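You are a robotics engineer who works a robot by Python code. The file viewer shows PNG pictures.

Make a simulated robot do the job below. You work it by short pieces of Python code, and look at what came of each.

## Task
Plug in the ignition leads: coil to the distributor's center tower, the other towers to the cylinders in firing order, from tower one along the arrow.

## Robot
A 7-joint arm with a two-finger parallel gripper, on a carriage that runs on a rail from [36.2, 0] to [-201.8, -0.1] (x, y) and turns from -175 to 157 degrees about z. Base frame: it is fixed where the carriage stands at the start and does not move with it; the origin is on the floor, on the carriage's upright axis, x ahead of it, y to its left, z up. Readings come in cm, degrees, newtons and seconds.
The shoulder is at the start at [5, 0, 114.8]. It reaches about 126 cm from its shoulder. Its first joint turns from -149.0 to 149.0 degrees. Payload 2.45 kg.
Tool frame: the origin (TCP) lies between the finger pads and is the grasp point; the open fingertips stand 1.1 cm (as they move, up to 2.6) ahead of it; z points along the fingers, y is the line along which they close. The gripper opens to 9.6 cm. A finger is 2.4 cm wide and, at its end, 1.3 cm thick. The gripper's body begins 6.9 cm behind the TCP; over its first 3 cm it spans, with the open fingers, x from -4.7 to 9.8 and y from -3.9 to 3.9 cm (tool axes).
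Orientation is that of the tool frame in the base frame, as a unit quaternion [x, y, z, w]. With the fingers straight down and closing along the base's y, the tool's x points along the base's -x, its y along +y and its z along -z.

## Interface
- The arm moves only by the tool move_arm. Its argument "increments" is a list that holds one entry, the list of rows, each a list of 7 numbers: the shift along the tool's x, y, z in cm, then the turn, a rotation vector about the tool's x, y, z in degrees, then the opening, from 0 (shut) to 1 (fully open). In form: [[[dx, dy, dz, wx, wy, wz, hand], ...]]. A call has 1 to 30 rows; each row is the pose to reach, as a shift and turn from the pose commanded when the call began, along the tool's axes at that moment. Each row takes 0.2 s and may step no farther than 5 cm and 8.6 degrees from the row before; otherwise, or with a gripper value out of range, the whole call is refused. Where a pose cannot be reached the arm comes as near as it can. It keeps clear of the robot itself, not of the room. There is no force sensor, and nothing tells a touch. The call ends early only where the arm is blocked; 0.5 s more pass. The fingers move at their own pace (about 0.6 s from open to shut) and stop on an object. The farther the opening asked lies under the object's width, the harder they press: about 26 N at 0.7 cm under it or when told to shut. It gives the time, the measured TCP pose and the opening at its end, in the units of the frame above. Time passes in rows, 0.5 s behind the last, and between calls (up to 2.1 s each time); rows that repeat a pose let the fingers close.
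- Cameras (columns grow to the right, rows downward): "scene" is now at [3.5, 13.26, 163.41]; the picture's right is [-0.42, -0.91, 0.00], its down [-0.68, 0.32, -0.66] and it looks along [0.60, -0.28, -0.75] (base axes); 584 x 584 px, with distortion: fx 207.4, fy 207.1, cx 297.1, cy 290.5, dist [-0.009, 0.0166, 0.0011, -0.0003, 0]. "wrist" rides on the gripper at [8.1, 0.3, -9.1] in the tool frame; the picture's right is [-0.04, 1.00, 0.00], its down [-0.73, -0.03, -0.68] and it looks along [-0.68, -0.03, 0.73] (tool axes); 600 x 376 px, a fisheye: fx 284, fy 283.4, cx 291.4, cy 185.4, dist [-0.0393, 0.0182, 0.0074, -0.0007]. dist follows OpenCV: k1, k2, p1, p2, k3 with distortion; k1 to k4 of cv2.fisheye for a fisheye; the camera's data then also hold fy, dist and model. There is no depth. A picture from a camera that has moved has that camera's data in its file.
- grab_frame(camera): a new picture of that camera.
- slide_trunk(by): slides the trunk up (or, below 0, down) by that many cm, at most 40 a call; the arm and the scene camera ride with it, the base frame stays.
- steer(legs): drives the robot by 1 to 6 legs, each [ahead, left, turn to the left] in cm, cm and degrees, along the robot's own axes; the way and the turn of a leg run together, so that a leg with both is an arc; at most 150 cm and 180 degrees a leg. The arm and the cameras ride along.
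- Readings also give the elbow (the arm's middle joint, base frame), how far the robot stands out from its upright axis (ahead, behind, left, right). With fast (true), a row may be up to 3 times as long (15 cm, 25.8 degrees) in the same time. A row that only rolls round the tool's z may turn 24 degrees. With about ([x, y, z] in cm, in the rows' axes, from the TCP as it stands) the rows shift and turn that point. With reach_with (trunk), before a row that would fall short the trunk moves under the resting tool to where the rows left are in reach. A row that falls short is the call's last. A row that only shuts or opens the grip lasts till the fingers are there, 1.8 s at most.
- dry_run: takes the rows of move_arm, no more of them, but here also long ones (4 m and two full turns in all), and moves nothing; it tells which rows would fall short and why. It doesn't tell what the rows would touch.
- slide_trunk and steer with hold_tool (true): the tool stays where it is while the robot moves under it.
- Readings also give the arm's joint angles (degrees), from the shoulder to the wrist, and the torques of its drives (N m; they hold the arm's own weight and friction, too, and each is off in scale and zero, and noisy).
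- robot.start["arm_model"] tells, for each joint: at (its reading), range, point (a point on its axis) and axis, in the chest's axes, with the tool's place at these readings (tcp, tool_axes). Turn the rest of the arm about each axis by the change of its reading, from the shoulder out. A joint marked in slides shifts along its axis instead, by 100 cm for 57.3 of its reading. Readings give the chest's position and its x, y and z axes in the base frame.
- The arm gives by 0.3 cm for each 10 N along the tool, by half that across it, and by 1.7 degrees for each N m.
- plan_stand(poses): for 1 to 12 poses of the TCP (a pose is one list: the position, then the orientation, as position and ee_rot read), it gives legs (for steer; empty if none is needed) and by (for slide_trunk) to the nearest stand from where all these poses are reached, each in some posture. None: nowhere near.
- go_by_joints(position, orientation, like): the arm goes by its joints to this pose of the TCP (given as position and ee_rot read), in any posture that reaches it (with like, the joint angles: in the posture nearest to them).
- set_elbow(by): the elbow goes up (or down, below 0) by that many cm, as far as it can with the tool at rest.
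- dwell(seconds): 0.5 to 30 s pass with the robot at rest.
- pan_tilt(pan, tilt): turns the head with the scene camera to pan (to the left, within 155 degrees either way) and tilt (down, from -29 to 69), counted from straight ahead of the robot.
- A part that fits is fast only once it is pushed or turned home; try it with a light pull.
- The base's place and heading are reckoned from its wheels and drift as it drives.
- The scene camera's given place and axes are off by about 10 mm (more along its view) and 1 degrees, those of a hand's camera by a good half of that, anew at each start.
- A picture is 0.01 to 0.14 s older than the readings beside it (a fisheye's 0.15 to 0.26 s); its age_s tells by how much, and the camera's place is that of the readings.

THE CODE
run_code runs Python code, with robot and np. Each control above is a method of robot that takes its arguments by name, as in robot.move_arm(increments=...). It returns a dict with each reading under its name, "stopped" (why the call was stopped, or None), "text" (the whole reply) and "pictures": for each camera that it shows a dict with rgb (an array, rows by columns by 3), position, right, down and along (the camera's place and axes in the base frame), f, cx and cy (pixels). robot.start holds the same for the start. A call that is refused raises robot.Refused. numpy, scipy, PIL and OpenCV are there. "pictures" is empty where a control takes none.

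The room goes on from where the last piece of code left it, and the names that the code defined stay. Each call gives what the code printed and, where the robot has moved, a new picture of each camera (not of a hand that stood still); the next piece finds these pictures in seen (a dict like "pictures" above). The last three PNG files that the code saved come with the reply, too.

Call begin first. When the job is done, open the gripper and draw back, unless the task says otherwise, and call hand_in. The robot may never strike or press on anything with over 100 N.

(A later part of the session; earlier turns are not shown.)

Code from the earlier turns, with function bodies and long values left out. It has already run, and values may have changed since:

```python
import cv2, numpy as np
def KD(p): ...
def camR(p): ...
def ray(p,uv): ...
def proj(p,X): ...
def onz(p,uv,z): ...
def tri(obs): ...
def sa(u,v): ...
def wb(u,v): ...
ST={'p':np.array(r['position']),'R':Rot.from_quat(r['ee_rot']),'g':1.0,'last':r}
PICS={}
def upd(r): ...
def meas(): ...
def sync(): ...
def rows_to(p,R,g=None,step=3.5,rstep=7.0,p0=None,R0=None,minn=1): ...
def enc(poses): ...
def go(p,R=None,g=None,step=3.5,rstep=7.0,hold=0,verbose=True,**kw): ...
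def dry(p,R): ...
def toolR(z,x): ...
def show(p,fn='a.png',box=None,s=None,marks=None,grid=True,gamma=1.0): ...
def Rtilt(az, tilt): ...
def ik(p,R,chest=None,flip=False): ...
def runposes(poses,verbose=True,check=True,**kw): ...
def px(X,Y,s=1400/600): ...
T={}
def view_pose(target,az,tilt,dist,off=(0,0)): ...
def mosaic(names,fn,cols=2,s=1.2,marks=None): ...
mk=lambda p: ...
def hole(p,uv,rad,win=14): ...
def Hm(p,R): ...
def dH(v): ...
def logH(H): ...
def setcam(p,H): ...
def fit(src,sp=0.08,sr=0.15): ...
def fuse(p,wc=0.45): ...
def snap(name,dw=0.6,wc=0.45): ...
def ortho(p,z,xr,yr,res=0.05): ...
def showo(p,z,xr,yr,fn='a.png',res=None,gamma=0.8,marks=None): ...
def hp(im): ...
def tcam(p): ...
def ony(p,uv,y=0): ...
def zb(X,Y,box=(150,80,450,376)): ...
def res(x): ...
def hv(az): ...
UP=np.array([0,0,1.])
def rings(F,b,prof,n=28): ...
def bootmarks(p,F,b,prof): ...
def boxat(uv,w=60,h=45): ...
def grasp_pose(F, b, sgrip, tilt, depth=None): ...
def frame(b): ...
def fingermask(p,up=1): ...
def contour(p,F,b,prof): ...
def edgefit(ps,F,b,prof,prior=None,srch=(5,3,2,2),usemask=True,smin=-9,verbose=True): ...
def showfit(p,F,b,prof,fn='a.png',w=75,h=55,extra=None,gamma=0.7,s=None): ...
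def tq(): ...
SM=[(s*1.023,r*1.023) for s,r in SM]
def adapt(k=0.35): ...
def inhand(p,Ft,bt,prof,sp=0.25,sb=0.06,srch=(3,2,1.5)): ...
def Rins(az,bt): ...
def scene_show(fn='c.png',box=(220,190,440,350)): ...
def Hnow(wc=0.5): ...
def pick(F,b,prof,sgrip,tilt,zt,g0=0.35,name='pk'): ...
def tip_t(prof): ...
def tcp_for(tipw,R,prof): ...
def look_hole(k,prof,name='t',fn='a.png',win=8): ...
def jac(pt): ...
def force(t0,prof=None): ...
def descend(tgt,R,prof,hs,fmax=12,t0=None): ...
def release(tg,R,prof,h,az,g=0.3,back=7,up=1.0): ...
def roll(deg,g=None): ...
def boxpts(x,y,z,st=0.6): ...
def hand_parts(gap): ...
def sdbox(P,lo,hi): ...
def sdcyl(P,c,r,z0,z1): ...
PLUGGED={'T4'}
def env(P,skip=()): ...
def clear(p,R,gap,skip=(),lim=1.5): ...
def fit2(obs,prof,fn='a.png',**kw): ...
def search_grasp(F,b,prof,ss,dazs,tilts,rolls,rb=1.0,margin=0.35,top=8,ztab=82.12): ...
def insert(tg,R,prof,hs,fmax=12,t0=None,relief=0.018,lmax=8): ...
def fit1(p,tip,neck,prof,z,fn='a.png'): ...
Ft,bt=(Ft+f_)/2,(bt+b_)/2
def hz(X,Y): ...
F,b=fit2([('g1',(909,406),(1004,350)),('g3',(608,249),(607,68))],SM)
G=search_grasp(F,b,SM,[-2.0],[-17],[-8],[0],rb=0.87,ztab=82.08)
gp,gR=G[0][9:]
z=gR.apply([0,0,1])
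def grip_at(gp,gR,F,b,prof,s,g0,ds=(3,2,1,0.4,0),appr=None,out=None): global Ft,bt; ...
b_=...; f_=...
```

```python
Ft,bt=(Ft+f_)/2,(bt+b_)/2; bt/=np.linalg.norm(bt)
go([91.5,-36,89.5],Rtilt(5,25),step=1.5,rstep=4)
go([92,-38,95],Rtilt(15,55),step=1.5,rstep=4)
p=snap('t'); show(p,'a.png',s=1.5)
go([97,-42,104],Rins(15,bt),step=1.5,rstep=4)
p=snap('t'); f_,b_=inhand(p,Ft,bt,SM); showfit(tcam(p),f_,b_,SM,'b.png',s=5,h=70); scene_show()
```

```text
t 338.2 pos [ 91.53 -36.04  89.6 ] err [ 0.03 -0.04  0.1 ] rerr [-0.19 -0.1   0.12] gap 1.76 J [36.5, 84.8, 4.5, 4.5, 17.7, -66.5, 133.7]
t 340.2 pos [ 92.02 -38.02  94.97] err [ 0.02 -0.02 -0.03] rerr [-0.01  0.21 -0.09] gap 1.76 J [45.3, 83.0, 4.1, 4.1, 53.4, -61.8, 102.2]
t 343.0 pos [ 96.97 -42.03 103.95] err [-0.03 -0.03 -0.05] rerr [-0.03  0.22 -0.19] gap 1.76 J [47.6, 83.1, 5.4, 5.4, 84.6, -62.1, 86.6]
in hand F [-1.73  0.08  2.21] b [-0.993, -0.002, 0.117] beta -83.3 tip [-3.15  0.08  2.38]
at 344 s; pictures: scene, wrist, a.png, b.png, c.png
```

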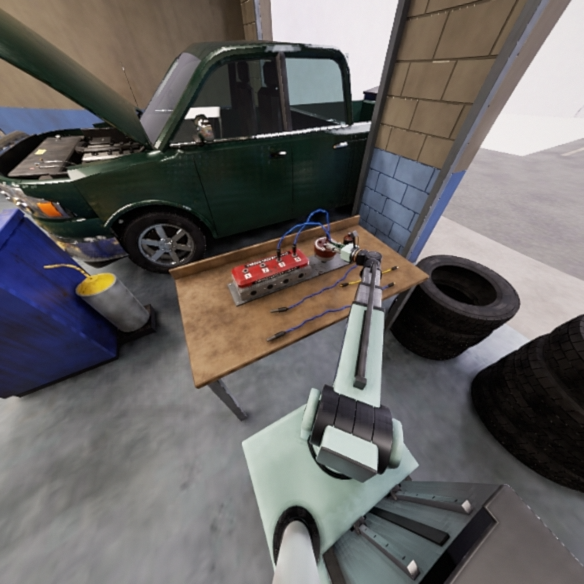

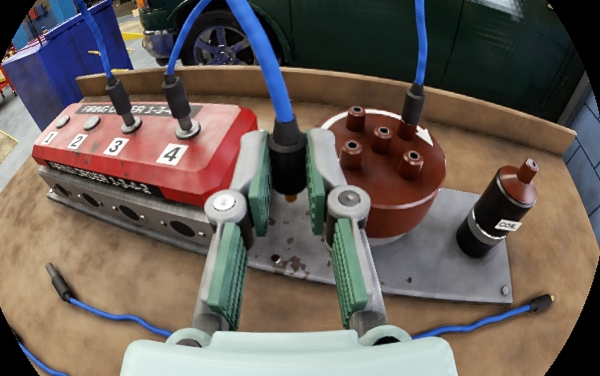

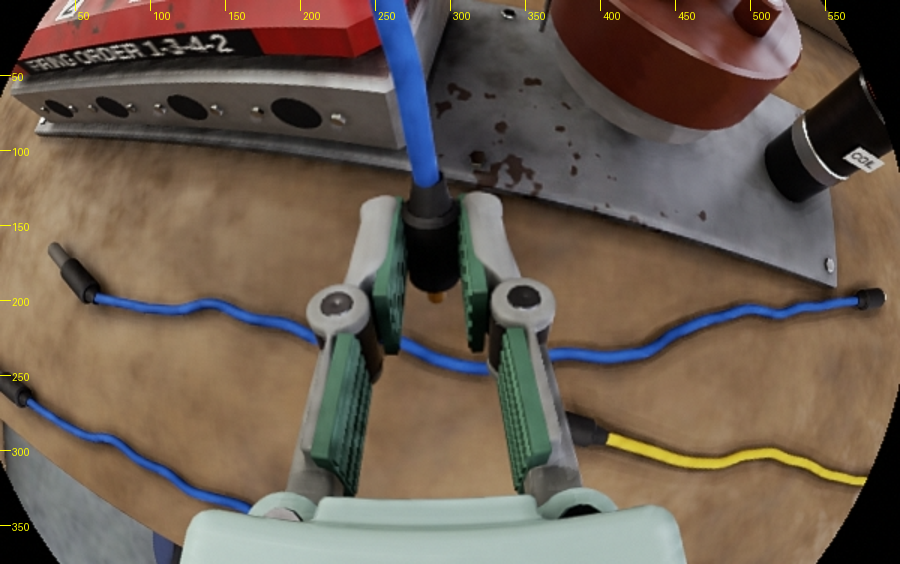

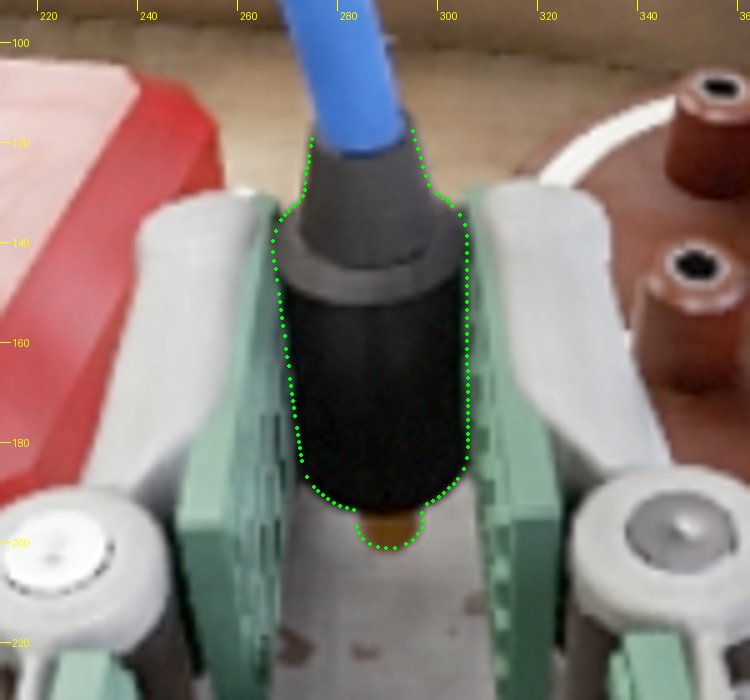

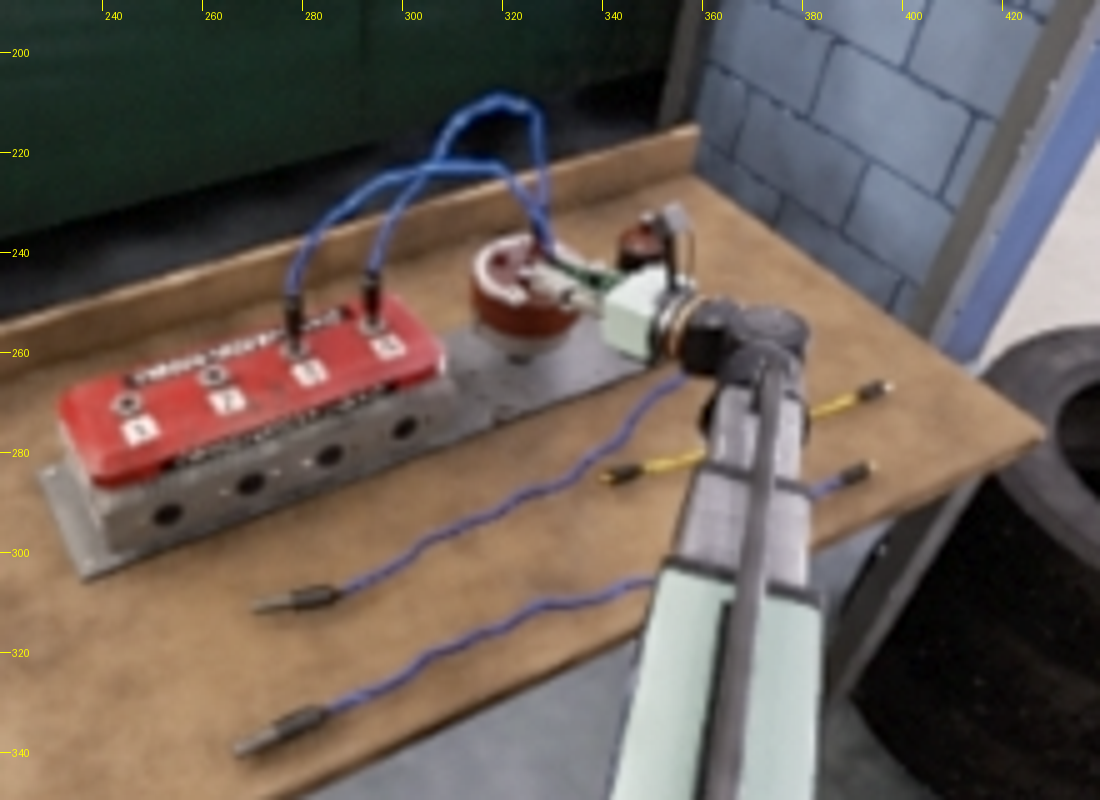

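```python
Ft,bt=f_,b_
for az in (-10,0,10,20):
    R=Rins(az,bt); pp=tcp_for(T['T3']-UP*1.5,R,SM); print(az,clear(pp,R,2.9,lim=1.2),ik(pp,R))
```

```text
-10 [(0.61, 'tip', 'TC'), (0.66, 'tip', 'T3'), (0.68, 'body', 'dist'), (0.9, 'knuckle', 'T1'), (0.96, 'knuckle', 'TC'), (0.98, 'tip', 'T1')] (array([ 35.8,  79.9,   6.8,   6.8,  95.6, -25.8,  80.4]), True)
0 [(0.21, 'body', 'dist'), (0.66, 'tip', 'T3'), (0.67, 'tip', 'TC'), (0.79, 'knuckle', 'TC'), (1.13, 'knuckle', 'T1')] (array([ 38.7,  80.2,   7.4,   7.4,  91.6, -38.4,  82.5]), True)
10 [(0.08, 'body', 'dist'), (0.66, 'tip', 'T3'), (0.72, 'tip', 'TC'), (0.79, 'knuckle', 'TC'), (0.91, 'knuckle', 'T1'), (1.0, 'knuckle', 'T2'), (1.0, 'tip', 'T1')] (array([ 41. ,  80.5,   8.3,   8.3,  89.1, -50.5,  83.1]), True)
20 [(0.08, 'body', 'dist'), (0.66, 'tip', 'T3'), (0.75, 'tip', 'TC'), (0.79, 'knuckle', 'TC'), (0.83, 'knuckle', 'T1'), (0.92, 'tip', 'T1'), (1.05, 'knuckle', 'T2'), (1.11, 'knuckle', 'T4boot')] (array([ 42.7,  81. ,   9.2,   9.2,  87.2, -62.1,  83.2]), True)
at 344 s; pictures: none, as the robot has not moved
```

```python
azi=-13; Ri=Rins(azi,bt); pp=tcp_for(T['T3']-UP*1.5,Ri,SM); print(clear(pp,Ri,2.9,lim=1.2),ik(pp,Ri),ik(pp+UP*4,Ri))
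go(tcp_for(T['T3']+UP*2.2-hv(azi)*8,Ri,SM),Ri,step=1.5,rstep=4)
go(tcp_for(T['T3']+UP*2.2,Ri,SM),Ri,step=1.5)
p=look_hole('T3',SM,'h0'); f_,b_=inhand(p,Ft,bt,SM)
go(tcp_for(T['T3']+UP*1.1,Ri,SM),Ri,step=1.5)
p=look_hole('T3',SM,'h1','b.png'); scene_show()
```

```text
[(0.61, 'tip', 'TC'), (0.66, 'tip', 'T3'), (0.84, 'body', 'dist'), (0.87, 'knuckle', 'T1'), (0.95, 'tip', 'T1'), (1.06, 'knuckle', 'TC')] (array([ 34.9,  79.8,   6.7,   6.7,  97.4, -21.9,  79.2]), True) (array([ 34.9,  83.1,   6.5,   6.5,  89.2, -21.7,  88. ]), True)
t 345.8 pos [102.19 -42.22 103.61] err [ 0.03 -0.07 -0.03] rerr [-0.06  0.05 -0.08] gap 1.76 J [37.6, 81.9, 4.5, 4.5, 91.6, -24.4, 85.0]
t 347.4 pos [110.03 -43.97 103.61] err [ 0.07 -0.02 -0.03] rerr [-0.05  0.13 -0.09] gap 1.76 J [34.8, 82.8, 6.6, 6.6, 89.7, -21.8, 87.4]
   T1 [315.15 298.05] offset [-0.16 -0.    0.  ] r 0.35
   T3 [292.02 222.08] offset [-0.16  0.02  0.  ] r 0.32
   T2 [399.77 271.67] offset [-0.15  0.    0.  ] r 0.34
   CO [514.98 189.2 ] offset [-0.13  0.09  0.  ] r 0.25
tip - socket [ 0.01 -0.03  2.18]
in hand F [-1.79  0.08  2.26] b [-0.993, 0.001, 0.119] beta -83.1 tip [-3.21  0.09  2.43]
t 348.8 pos [110.08 -44.04 102.52] err [ 0.12 -0.09 -0.02] rerr [-0.07 -0.11  0.08] gap 1.76 J [34.8, 81.9, 6.6, 6.6, 92.1, -21.8, 84.9]
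   T1 [316.03 291.35] offset [-0.12 -0.03  0.  ] r 0.36
   T3 [291.39 211.54] offset [-0.11 -0.01  0.  ] r 0.32
   T2 [405.65 263.42] offset [-0.11 -0.04  0.  ] r 0.34
   C4 [ 70.13 303.46] offset [-0.15 -0.01  0.  ] r 0.58
   CO [521.2  180.36] offset [-0.07  0.03  0.  ] r 0.23
tip - socket [ 0.03 -0.04  1.11]
at 350 s; pictures: scene, wrist, a.png, b.png, c.png
```

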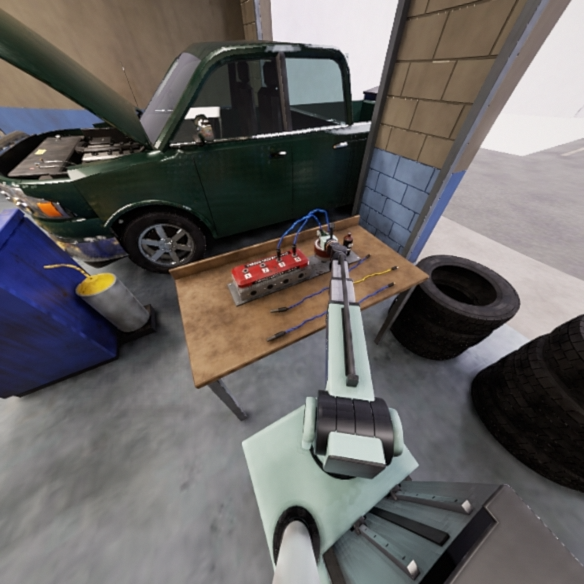

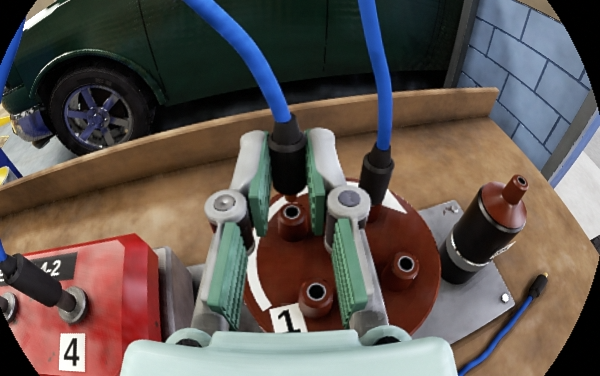

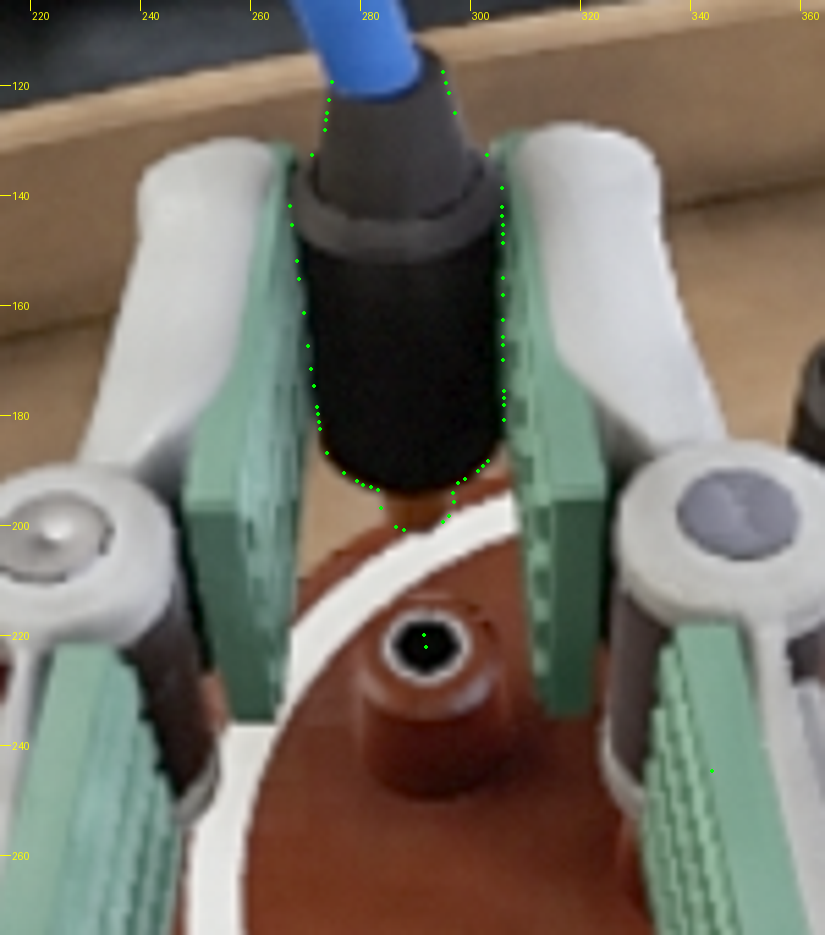

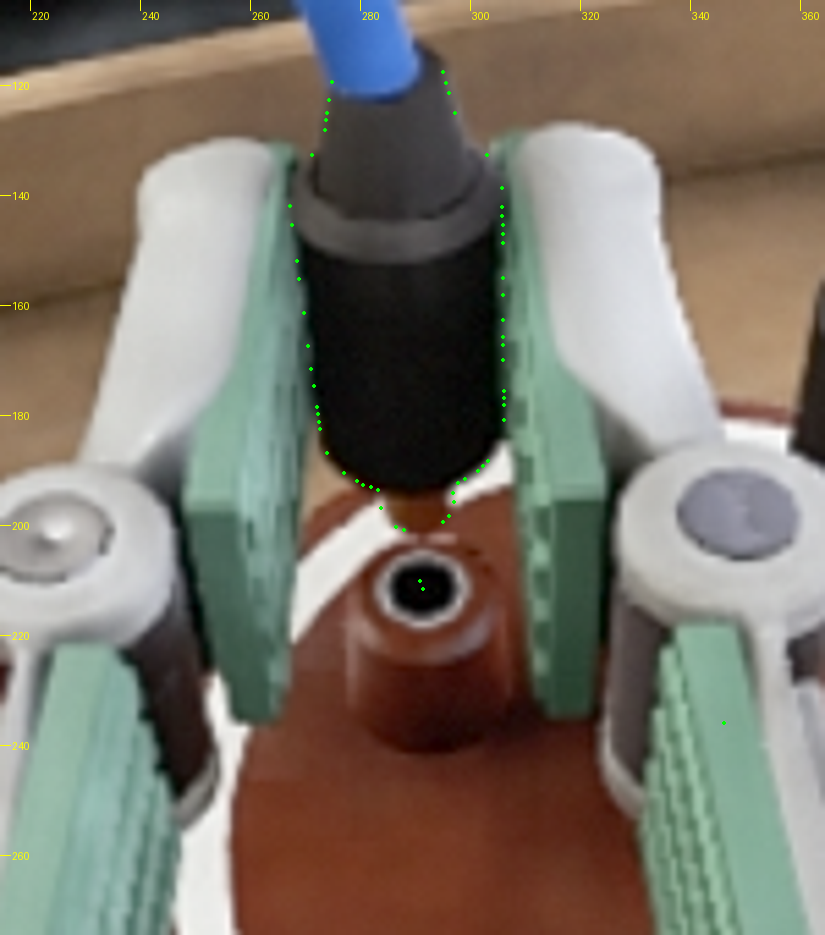

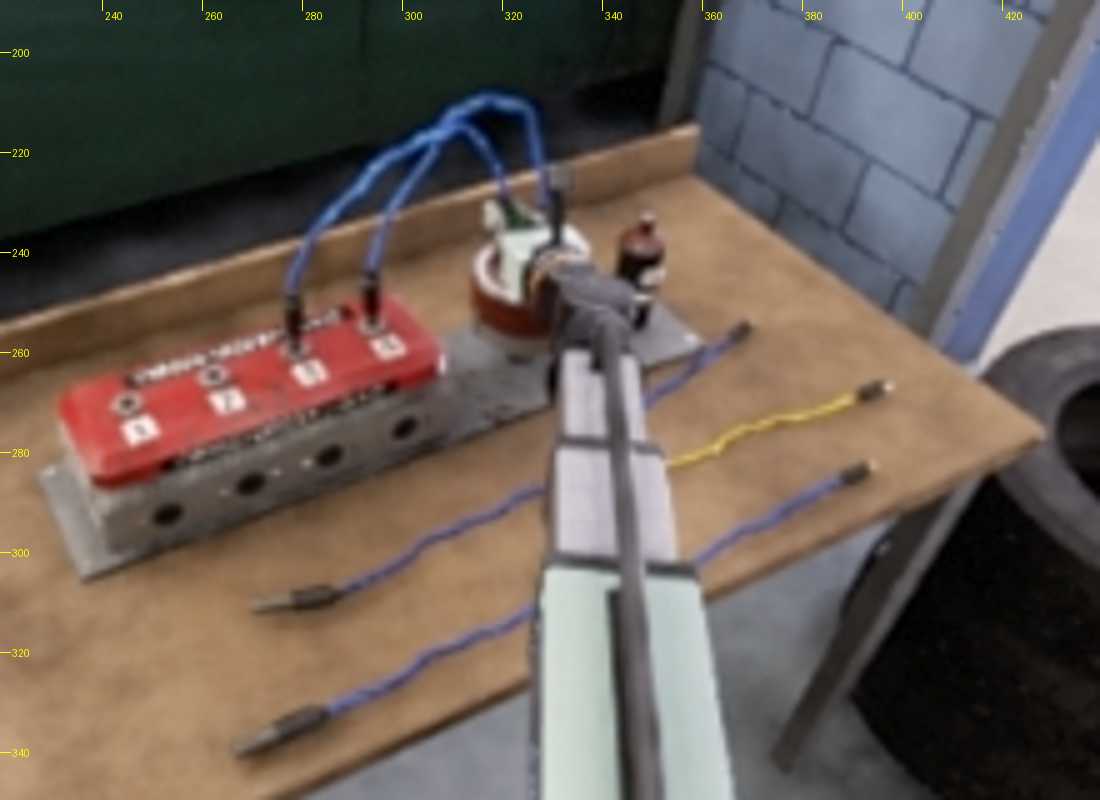

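```python
def seat(tg,R,prof,t0,h,full,fstop=20,pull=0.28):
    # push on in 0.17 cm steps until fstop, then pull lightly
    hs=np.arange(h-0.17,-full-1.5,-0.17)
    tg,t0,h,f=insert(tg,R,prof,hs,fmax=fstop,t0=t0,relief=0.012)
    mp,mR=meas(); d=(mp+mR.apply(tip_t(prof))-tg)[2]; print('depth',round(d,2),'pull:')
    insert(tg,R,prof,[d-0.3,d,d+0.15,d+pull+0.05],fmax=25,t0=t0,relief=0)
    return tg,d
tg=T['T3']+[-0.12,0.03,0]
tg,t0,h,f=insert(tg,Ri,SM,[0.5,0.25,0,-0.2,-0.4,-0.6,-0.8],fmax=6)
if h==-0.8: tg,d=seat(tg,Ri,SM,t0,h,1.45)
p=look_hole('T3',SM,'h2','a.png')
```

```text
h  0.50 tip [ 0.06 -0.11  0.52] F [0. 0. 0.] rerr [-0.1  0.   0.1]
h  0.25 tip [ 0.05 -0.14  0.24] F [ 0.2 -0.  -0.4] rerr [-0.1  0.   0.1]
h  0.00 tip [ 0.01 -0.01 -0.01] F [ 0.3 -0.2 -0.7] rerr [-0.1  0.   0.1]
h -0.20 tip [-0.01 -0.08 -0.21] F [ 0.4 -0.2 -0.3] rerr [-0.1  0.   0.1]
h -0.40 tip [ 0.26 -0.11 -0.34] F [ 2.4 -1.4  1.5] rerr [-0.2 -0.1 -0.2]
h -0.60 tip [ 0.15  0.01 -0.56] F [ 1.9 -1.6  3.4] rerr [-0.2 -0.2 -0.2]
h -0.80 tip [ 0.05 -0.09 -0.73] F [ 1.9 -0.8  2.7] rerr [-0.1 -0.1 -0.1]
h -0.97 tip [-0.02  0.06 -0.84] F [ 1.1 -1.1  4. ] rerr [-0.2 -0.3 -0.2]
h -1.14 tip [ 0.06  0.06 -0.88] F [ 1.9 -1.5  5.6] rerr [-0.1 -0.3 -0.1]
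h -1.31 tip [ 0.05 -0.12 -1.05] F [ 0.4 -1.   8.7] rerr [-0.1 -0.4  0.1]
h -1.48 tip [-0.1   0.06 -1.07] F [ 0.7 -1.1 10.9] rerr [-0.1 -0.5  0.1]
h -1.65 tip [ 0.   -0.02 -1.39] F [ 0.4 -0.8  8.6] rerr [-0.1 -0.4  0.1]
h -1.82 tip [ 0.   -0.07 -1.49] F [ 0.2 -1.   8.8] rerr [-0.1 -0.4  0.1]
h -1.99 tip [ 0.01 -0.08 -1.49] F [ 0.8 -1.1 11. ] rerr [-0.1 -0.6 -0.1]
h -2.16 tip [ 0.02 -0.09 -1.48] F [ 1.3 -1.3 15.8] rerr [-0.3 -1.   0. ]
h -2.33 tip [ 0.   -0.06 -1.5 ] F [ 0.9 -1.1 18.3] rerr [-0.2 -1.   0.1]
h -2.50 tip [ 0.   -0.05 -1.5 ] F [ 0.9 -1.1 22.7] rerr [-0.2 -1.2  0.1]
depth -1.5 pull:
h -1.80 tip [-0.01 -0.07 -1.49] F [-0.2  0.   7.1] rerr [-0.1 -0.6 -0.1]
h -1.50 tip [-0.01 -0.07 -1.49] F [-1.7  1.3  0.2] rerr [-0.1 -0.1  0.1]
h -1.35 tip [-0.02 -0.07 -1.49] F [-0.5  0.9 -2.3] rerr [ 0.   0.1 -0.2]
h -1.17 tip [-0.02 -0.06 -1.47] F [-1.5  1.  -7.5] rerr [ 0.1  0.4 -0. ]
   T2 [421.16 239.79] offset [-0.12 -0.1   0.  ] r 0.33
   C4 [ 48.27 289.91] offset [-0.24 -0.15  0.  ] r 0.51
   CO [536.26 157.52] offset [-0.07  0.    0.  ] r 0.21
tip - socket [-0.03 -0.1  -1.49]
at 362 s; pictures: scene, wrist, a.png
```

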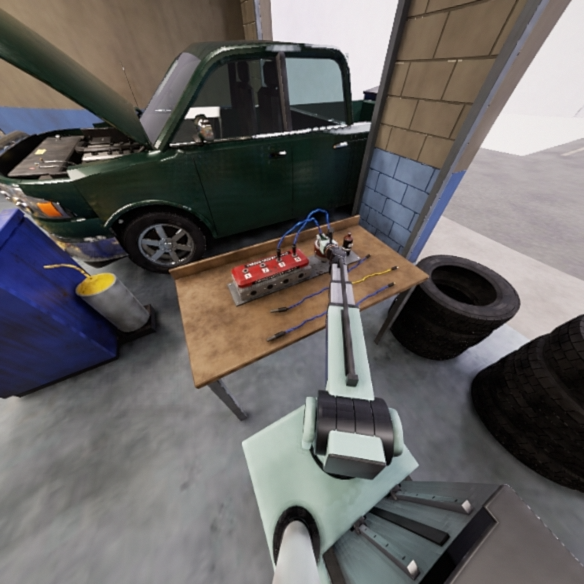

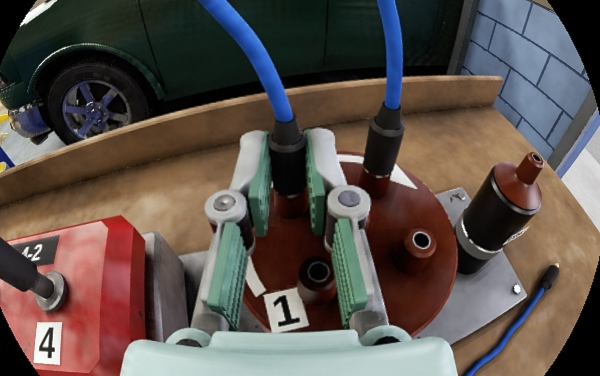

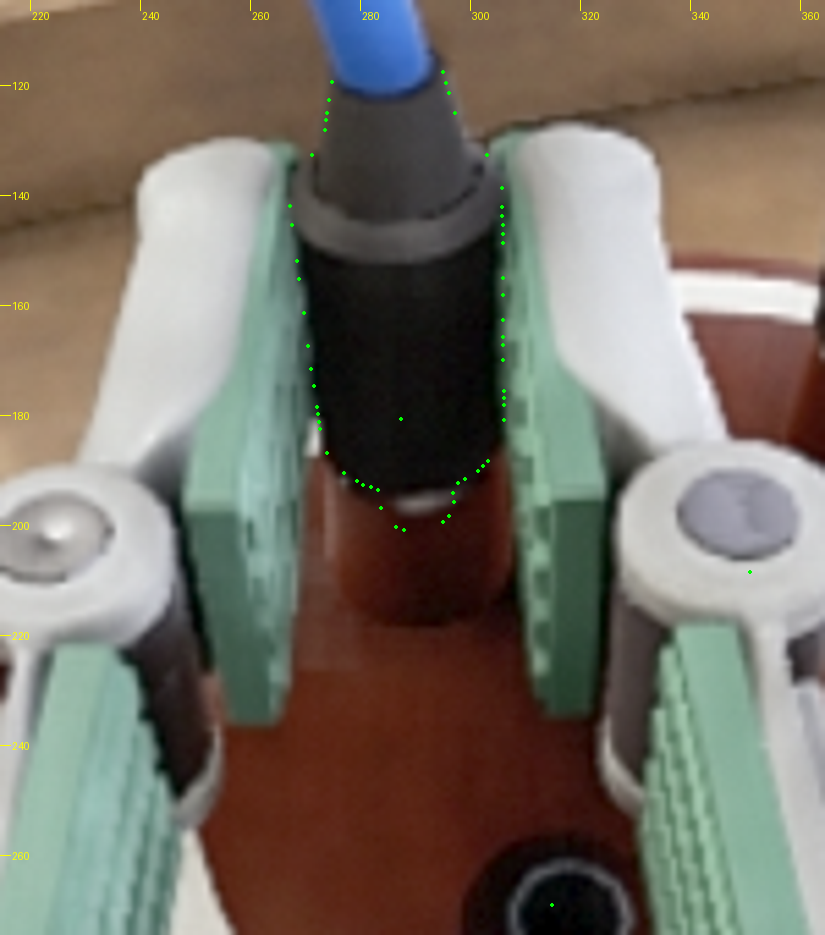

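```python
release(tg,Ri,SM,-1.5,azi,back=16,up=3); PLUGGED.add('T3')
p=snap('t'); show(p,'b.png',s=1.6)
go([90,-50,104],Rtilt(15,60))
go([86,-70,100],Rtilt(60,10),g=0.36)
F=np.array([84.95,-82,82.95]); b=hv(-92)
gp,gR=grasp_pose(F,b,-1.7,10,1.85)
go(gp+UP*4,gR)
p=snap('t'); F,b=edgefit([p],F,b,SM,prior=lambda f,b:np.r_[(f[2]-82.95)/0.05,b[2]/0.01],srch=(9,6,3,2)); showfit(p,F,b,SM,s=6)
```

```text
t 367.4 pos [ 94.47 -40.41 103.02] err [0.06 0.03 0.08] rerr [-0.05  0.05  0.08] gap 2.84 J [41.2, 80.2, 2.5, 2.5, 94.0, -28.2, 81.7]
t 369.7 pos [ 90.08 -50.04 103.99] err [ 0.08 -0.04 -0.01] rerr [-0.03 -0.07  0.24] gap 2.84 J [54.5, 90.0, 6.1, 6.1, 58.3, -72.5, 100.5]
t 372.4 pos [ 85.99 -69.97 100.02] err [-0.01  0.03  0.02] rerr [ 0.12 -0.14  0.13] gap 3.43 J [55.0, 94.2, 12.5, 12.5, 9.4, -98.4, 65.9]
t 374.0 pos [ 85.08 -79.93  88.72] err [ 0.06  0.05 -0.05] rerr [0.18 0.08 0.2 ] gap 3.43 J [55.5, 87.1, 13.3, 13.3, -6.0, -79.2, 37.0]
fit F [ 85.09 -81.91  82.95] b [-0.044, -0.999, -0.001] medres px 0.18 n 101
at 375 s; pictures: scene, wrist, b.png, a.png
```

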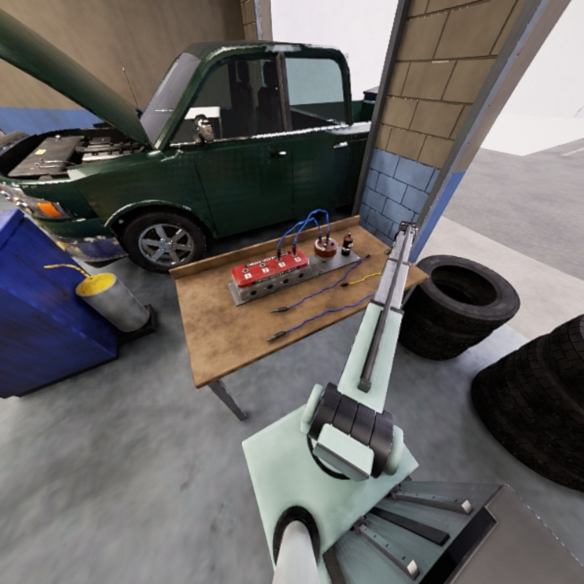

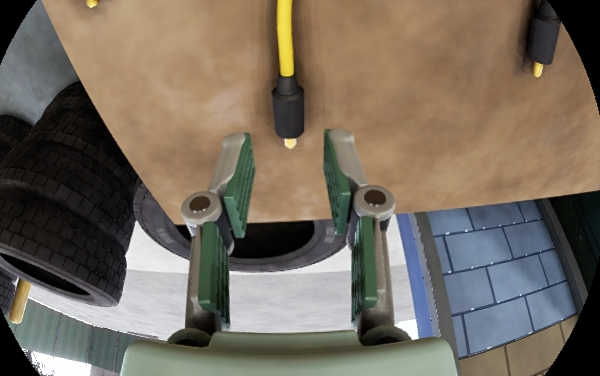

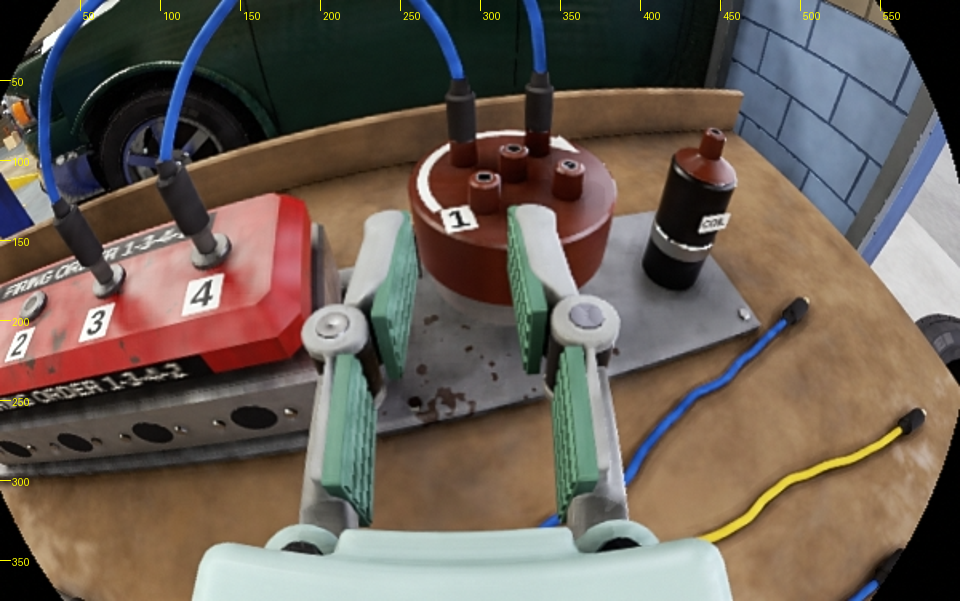

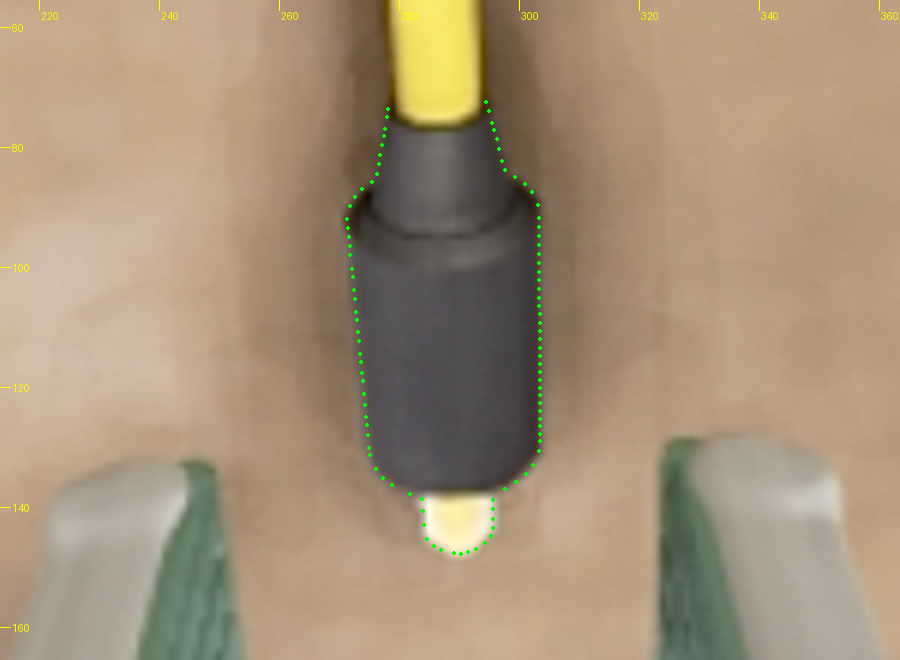

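```python
Ft,bt=pick(F,b,SM,-1.7,10,84.78)
go([84,-76,92],step=2)
p=snap('t'); Ft,bt=inhand(p,Ft,bt,SM)
go([80,-66,100],Rtilt(60,12),step=2,rstep=5)
go([78,-62,103],Rtilt(45,45),step=2,rstep=5)
azi=42; Ri=Rins(azi,bt); print(ik(tcp_for(T['CO']+UP*2,Ri,SM),Ri),ik(tcp_for(T['CO']-UP*2.5,Ri,SM),Ri),clear(tcp_for(T['CO']-UP*1.5,Ri,SM),Ri,3))
go([79,-61,102.6],Ri,step=2,rstep=4)
p=snap('yy',2.5); f_,b_=inhand(p,Ft,bt,SM); show(p,'a.png'); S=scene_show()
```

```text
t 376.5 pos [ 85.18 -79.98  84.94] err [ 0.   -0.08  0.16] rerr [-0.04  0.03  0.02] gap 3.43 J [55.4, 84.7, 13.4, 13.4, -6.2, -76.8, 38.0]
[-0.94 31.94 -3.73 -2.54  0.09  0.27 -0.04] [-0.76 32.38 -3.4  -2.04 -0.01  0.25 -0.06]
fit F [ 85.05 -81.98  82.89] b [-0.055, -0.998, -0.01] medres px 0.14 n 120
t 378.5 pos [ 85.19 -79.99  84.9 ] err [ 0.01 -0.09  0.12] rerr [-0.04  0.19  0.01] gap 1.8 J [55.4, 84.7, 13.4, 13.4, -6.2, -76.8, 38.0]
before closing [-1.71 -0.05  2.26] [-0.983, -0.01, 0.183]
t 380.1 pos [ 84.07 -76.05  92.05] err [ 0.07 -0.05  0.05] rerr [-0.04  0.19  0.01] gap 1.8 J [54.6, 89.1, 12.2, 12.2, -6.2, -81.2, 38.4]
in hand F [-1.77  0.1   2.28] b [-0.982, 0.0, 0.187] beta -79.2 tip [-3.17  0.1   2.55]
t 382.9 pos [ 80.17 -66.02 100.08] err [ 0.17 -0.02  0.08] rerr [-0.14  0.09  0.51] gap 1.82 J [57.2, 94.4, 10.7, 10.7, 10.7, -99.8, 63.7]
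t 385.1 pos [ 77.94 -61.93 103.05] err [-0.06  0.07  0.05] rerr [-0.29  0.36 -0.11] gap 1.82 J [64.6, 92.6, 9.9, 9.9, 43.3, -105.7, 77.6]
(array([ 53.1,  85.8,  15. ,  15. ,  78.8, -94.2,  85. ]), True) (array([ 53.1,  83.2,  15.2,  15.2,  78.7, -93.7,  82.4]), True) [(0.71, 'tip', 'CO')]
t 387.5 pos [ 79.1  -60.98 102.67] err [0.1  0.02 0.07] rerr [-0.12 -0.05  0.06] gap 1.82 J [68.0, 84.3, 10.2, 10.2, 76.5, -108.5, 80.1]
in hand F [-1.75  0.1   2.32] b [-0.982, 0.002, 0.187] beta -79.2 tip [-3.16  0.1   2.59]
at 390 s; pictures: scene, wrist, a.png, c.png
```

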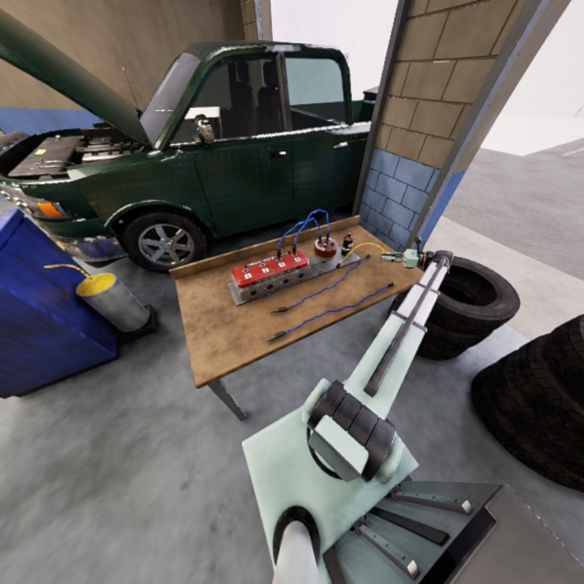

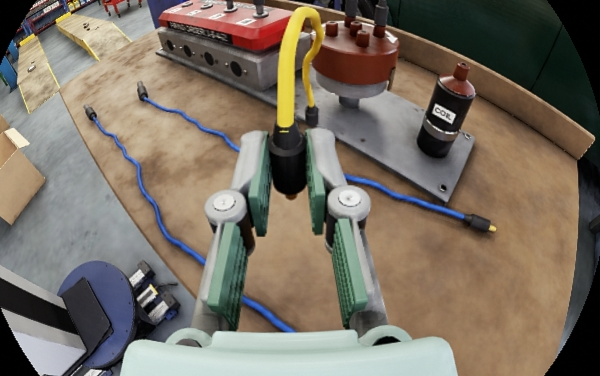

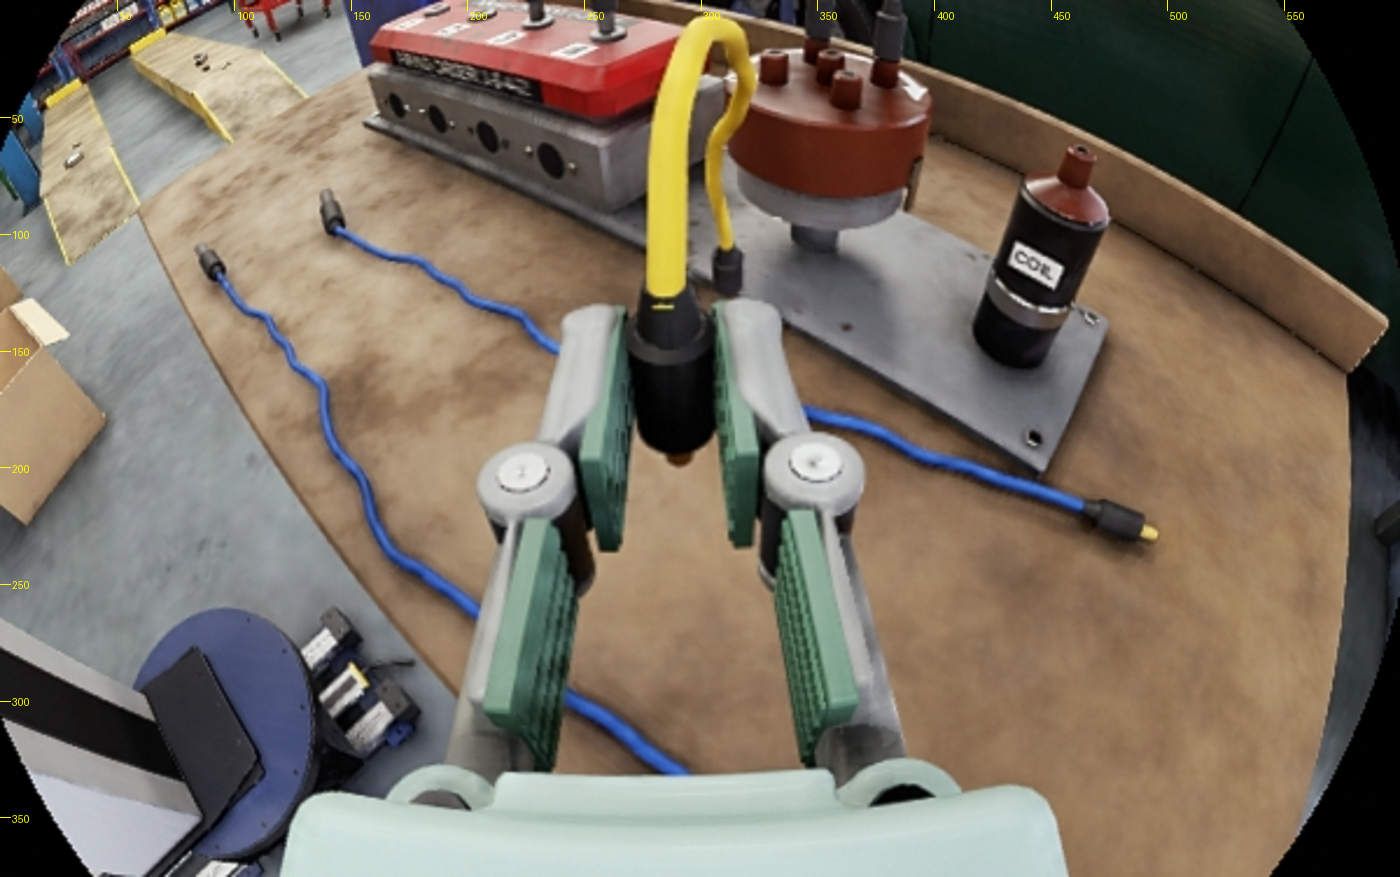

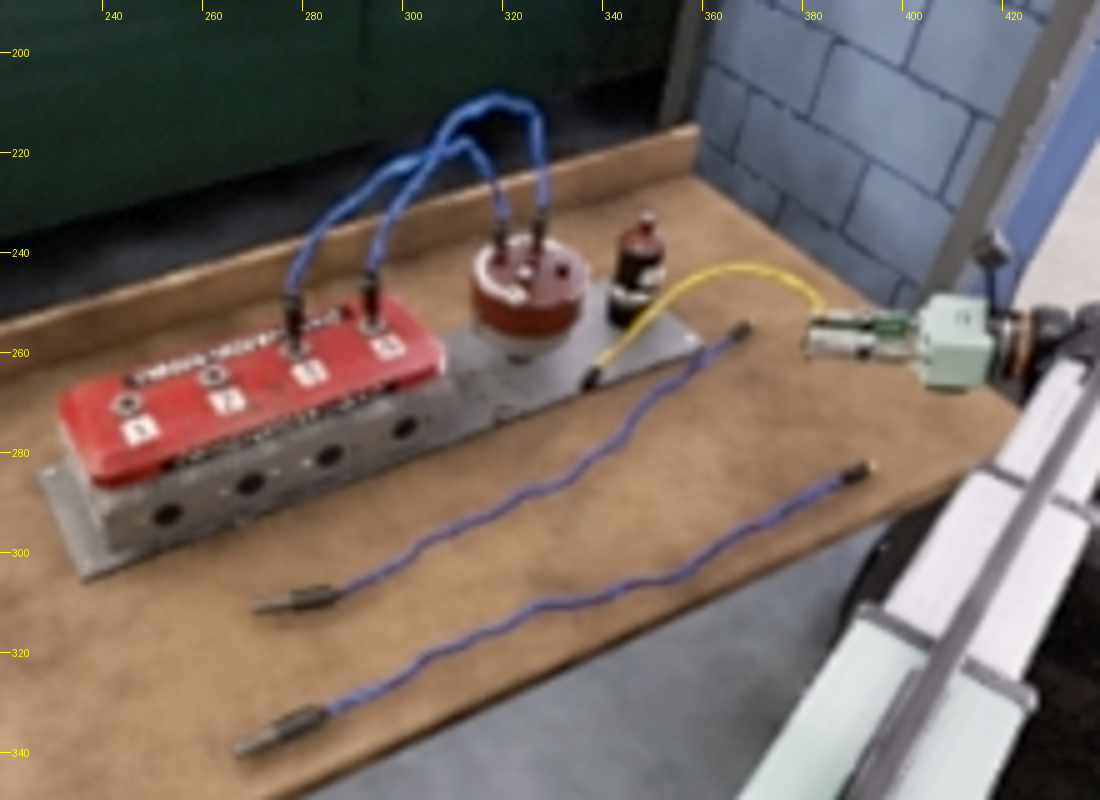

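```python
def sx(X,Y): return np.array([220+X/5-.5,190+Y/5-.5])
pts=[(T['C1'],sx(127,403)),(T['C2'],sx(215,375)),(T['T2'],sx(562,266)),(T['CO'],sx(647,217))]
e=np.array([uv-proj(S,X) for X,uv in pts]); print(e); soff=e.mean(0)
def tri_s(p,w,s): return tri([(p,px(*w)),(S,sx(*s)-soff)])
X,e=tri_s(p,(728,268),(590,379)); Bp=ST['p']+Ri.apply(Ft); print(X,e,X-Bp,np.hypot(*(X-Bp)[:2]))
print(tri_s(p,(720,25),(740,268)))
```

```text
[[ 0.5  -0.15]
 [ 0.67  0.04]
 [-0.88  2.16]
 [-0.83  1.  ]]
[ 97.61 -48.03  88.19] [array([ 0.8, -1.2]), array([0.1, 0.4])] [ 17.13  11.76 -12.25] 20.78027082546764
(array([ 88.06, -55.09, 106.52]), [array([ 0.2, -0.2]), array([-0. ,  0.1])])
at 390 s; pictures: none, as the robot has not moved
```

```python
Ft,bt=(Ft+f_)/2,(bt+b_)/2; Ri=Rins(azi,bt)
for w in [(87.5,-58.6),(92,-63),(97,-65.3),(102.5,-65.8)]:
    go(tcp_for([w[0],w[1],99.7],Ri,SM),Ri,step=0.8,verbose=False)
p=snap('t',1); show(p,'a.png',s=1.6)
go(tcp_for(T['CO']+UP*1.7,Ri,SM),Ri,step=0.8)
p=look_hole('CO',SM,'h0','b.png'); f_,b_=inhand(p,Ft,bt,SM); scene_show()
```

```text
t 402.0 pos [107.71 -64.13 103.27] err [-0.08  0.16 -0.05] rerr [-0.1  -0.23  0.06] gap 1.75 J [53.0, 85.6, 15.0, 15.0, 78.8, -94.1, 84.7]
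   C4 [116.12  88.16] offset [-0.17 -2.13  0.  ] r 0.33
   C1 [81.35 59.26] offset [-0.52 -2.58  0.  ] r 0.28
   CO [291.69 211.54] offset [-0.08  0.06  0.  ] r 0.32
tip - socket [-0.04  0.07  1.66]
in hand F [-1.76  0.1   2.34] b [-0.983, 0.004, 0.186] beta -79.3 tip [-3.17  0.1   2.6 ]
at 403 s; pictures: scene, wrist, a.png, b.png, c.png
```

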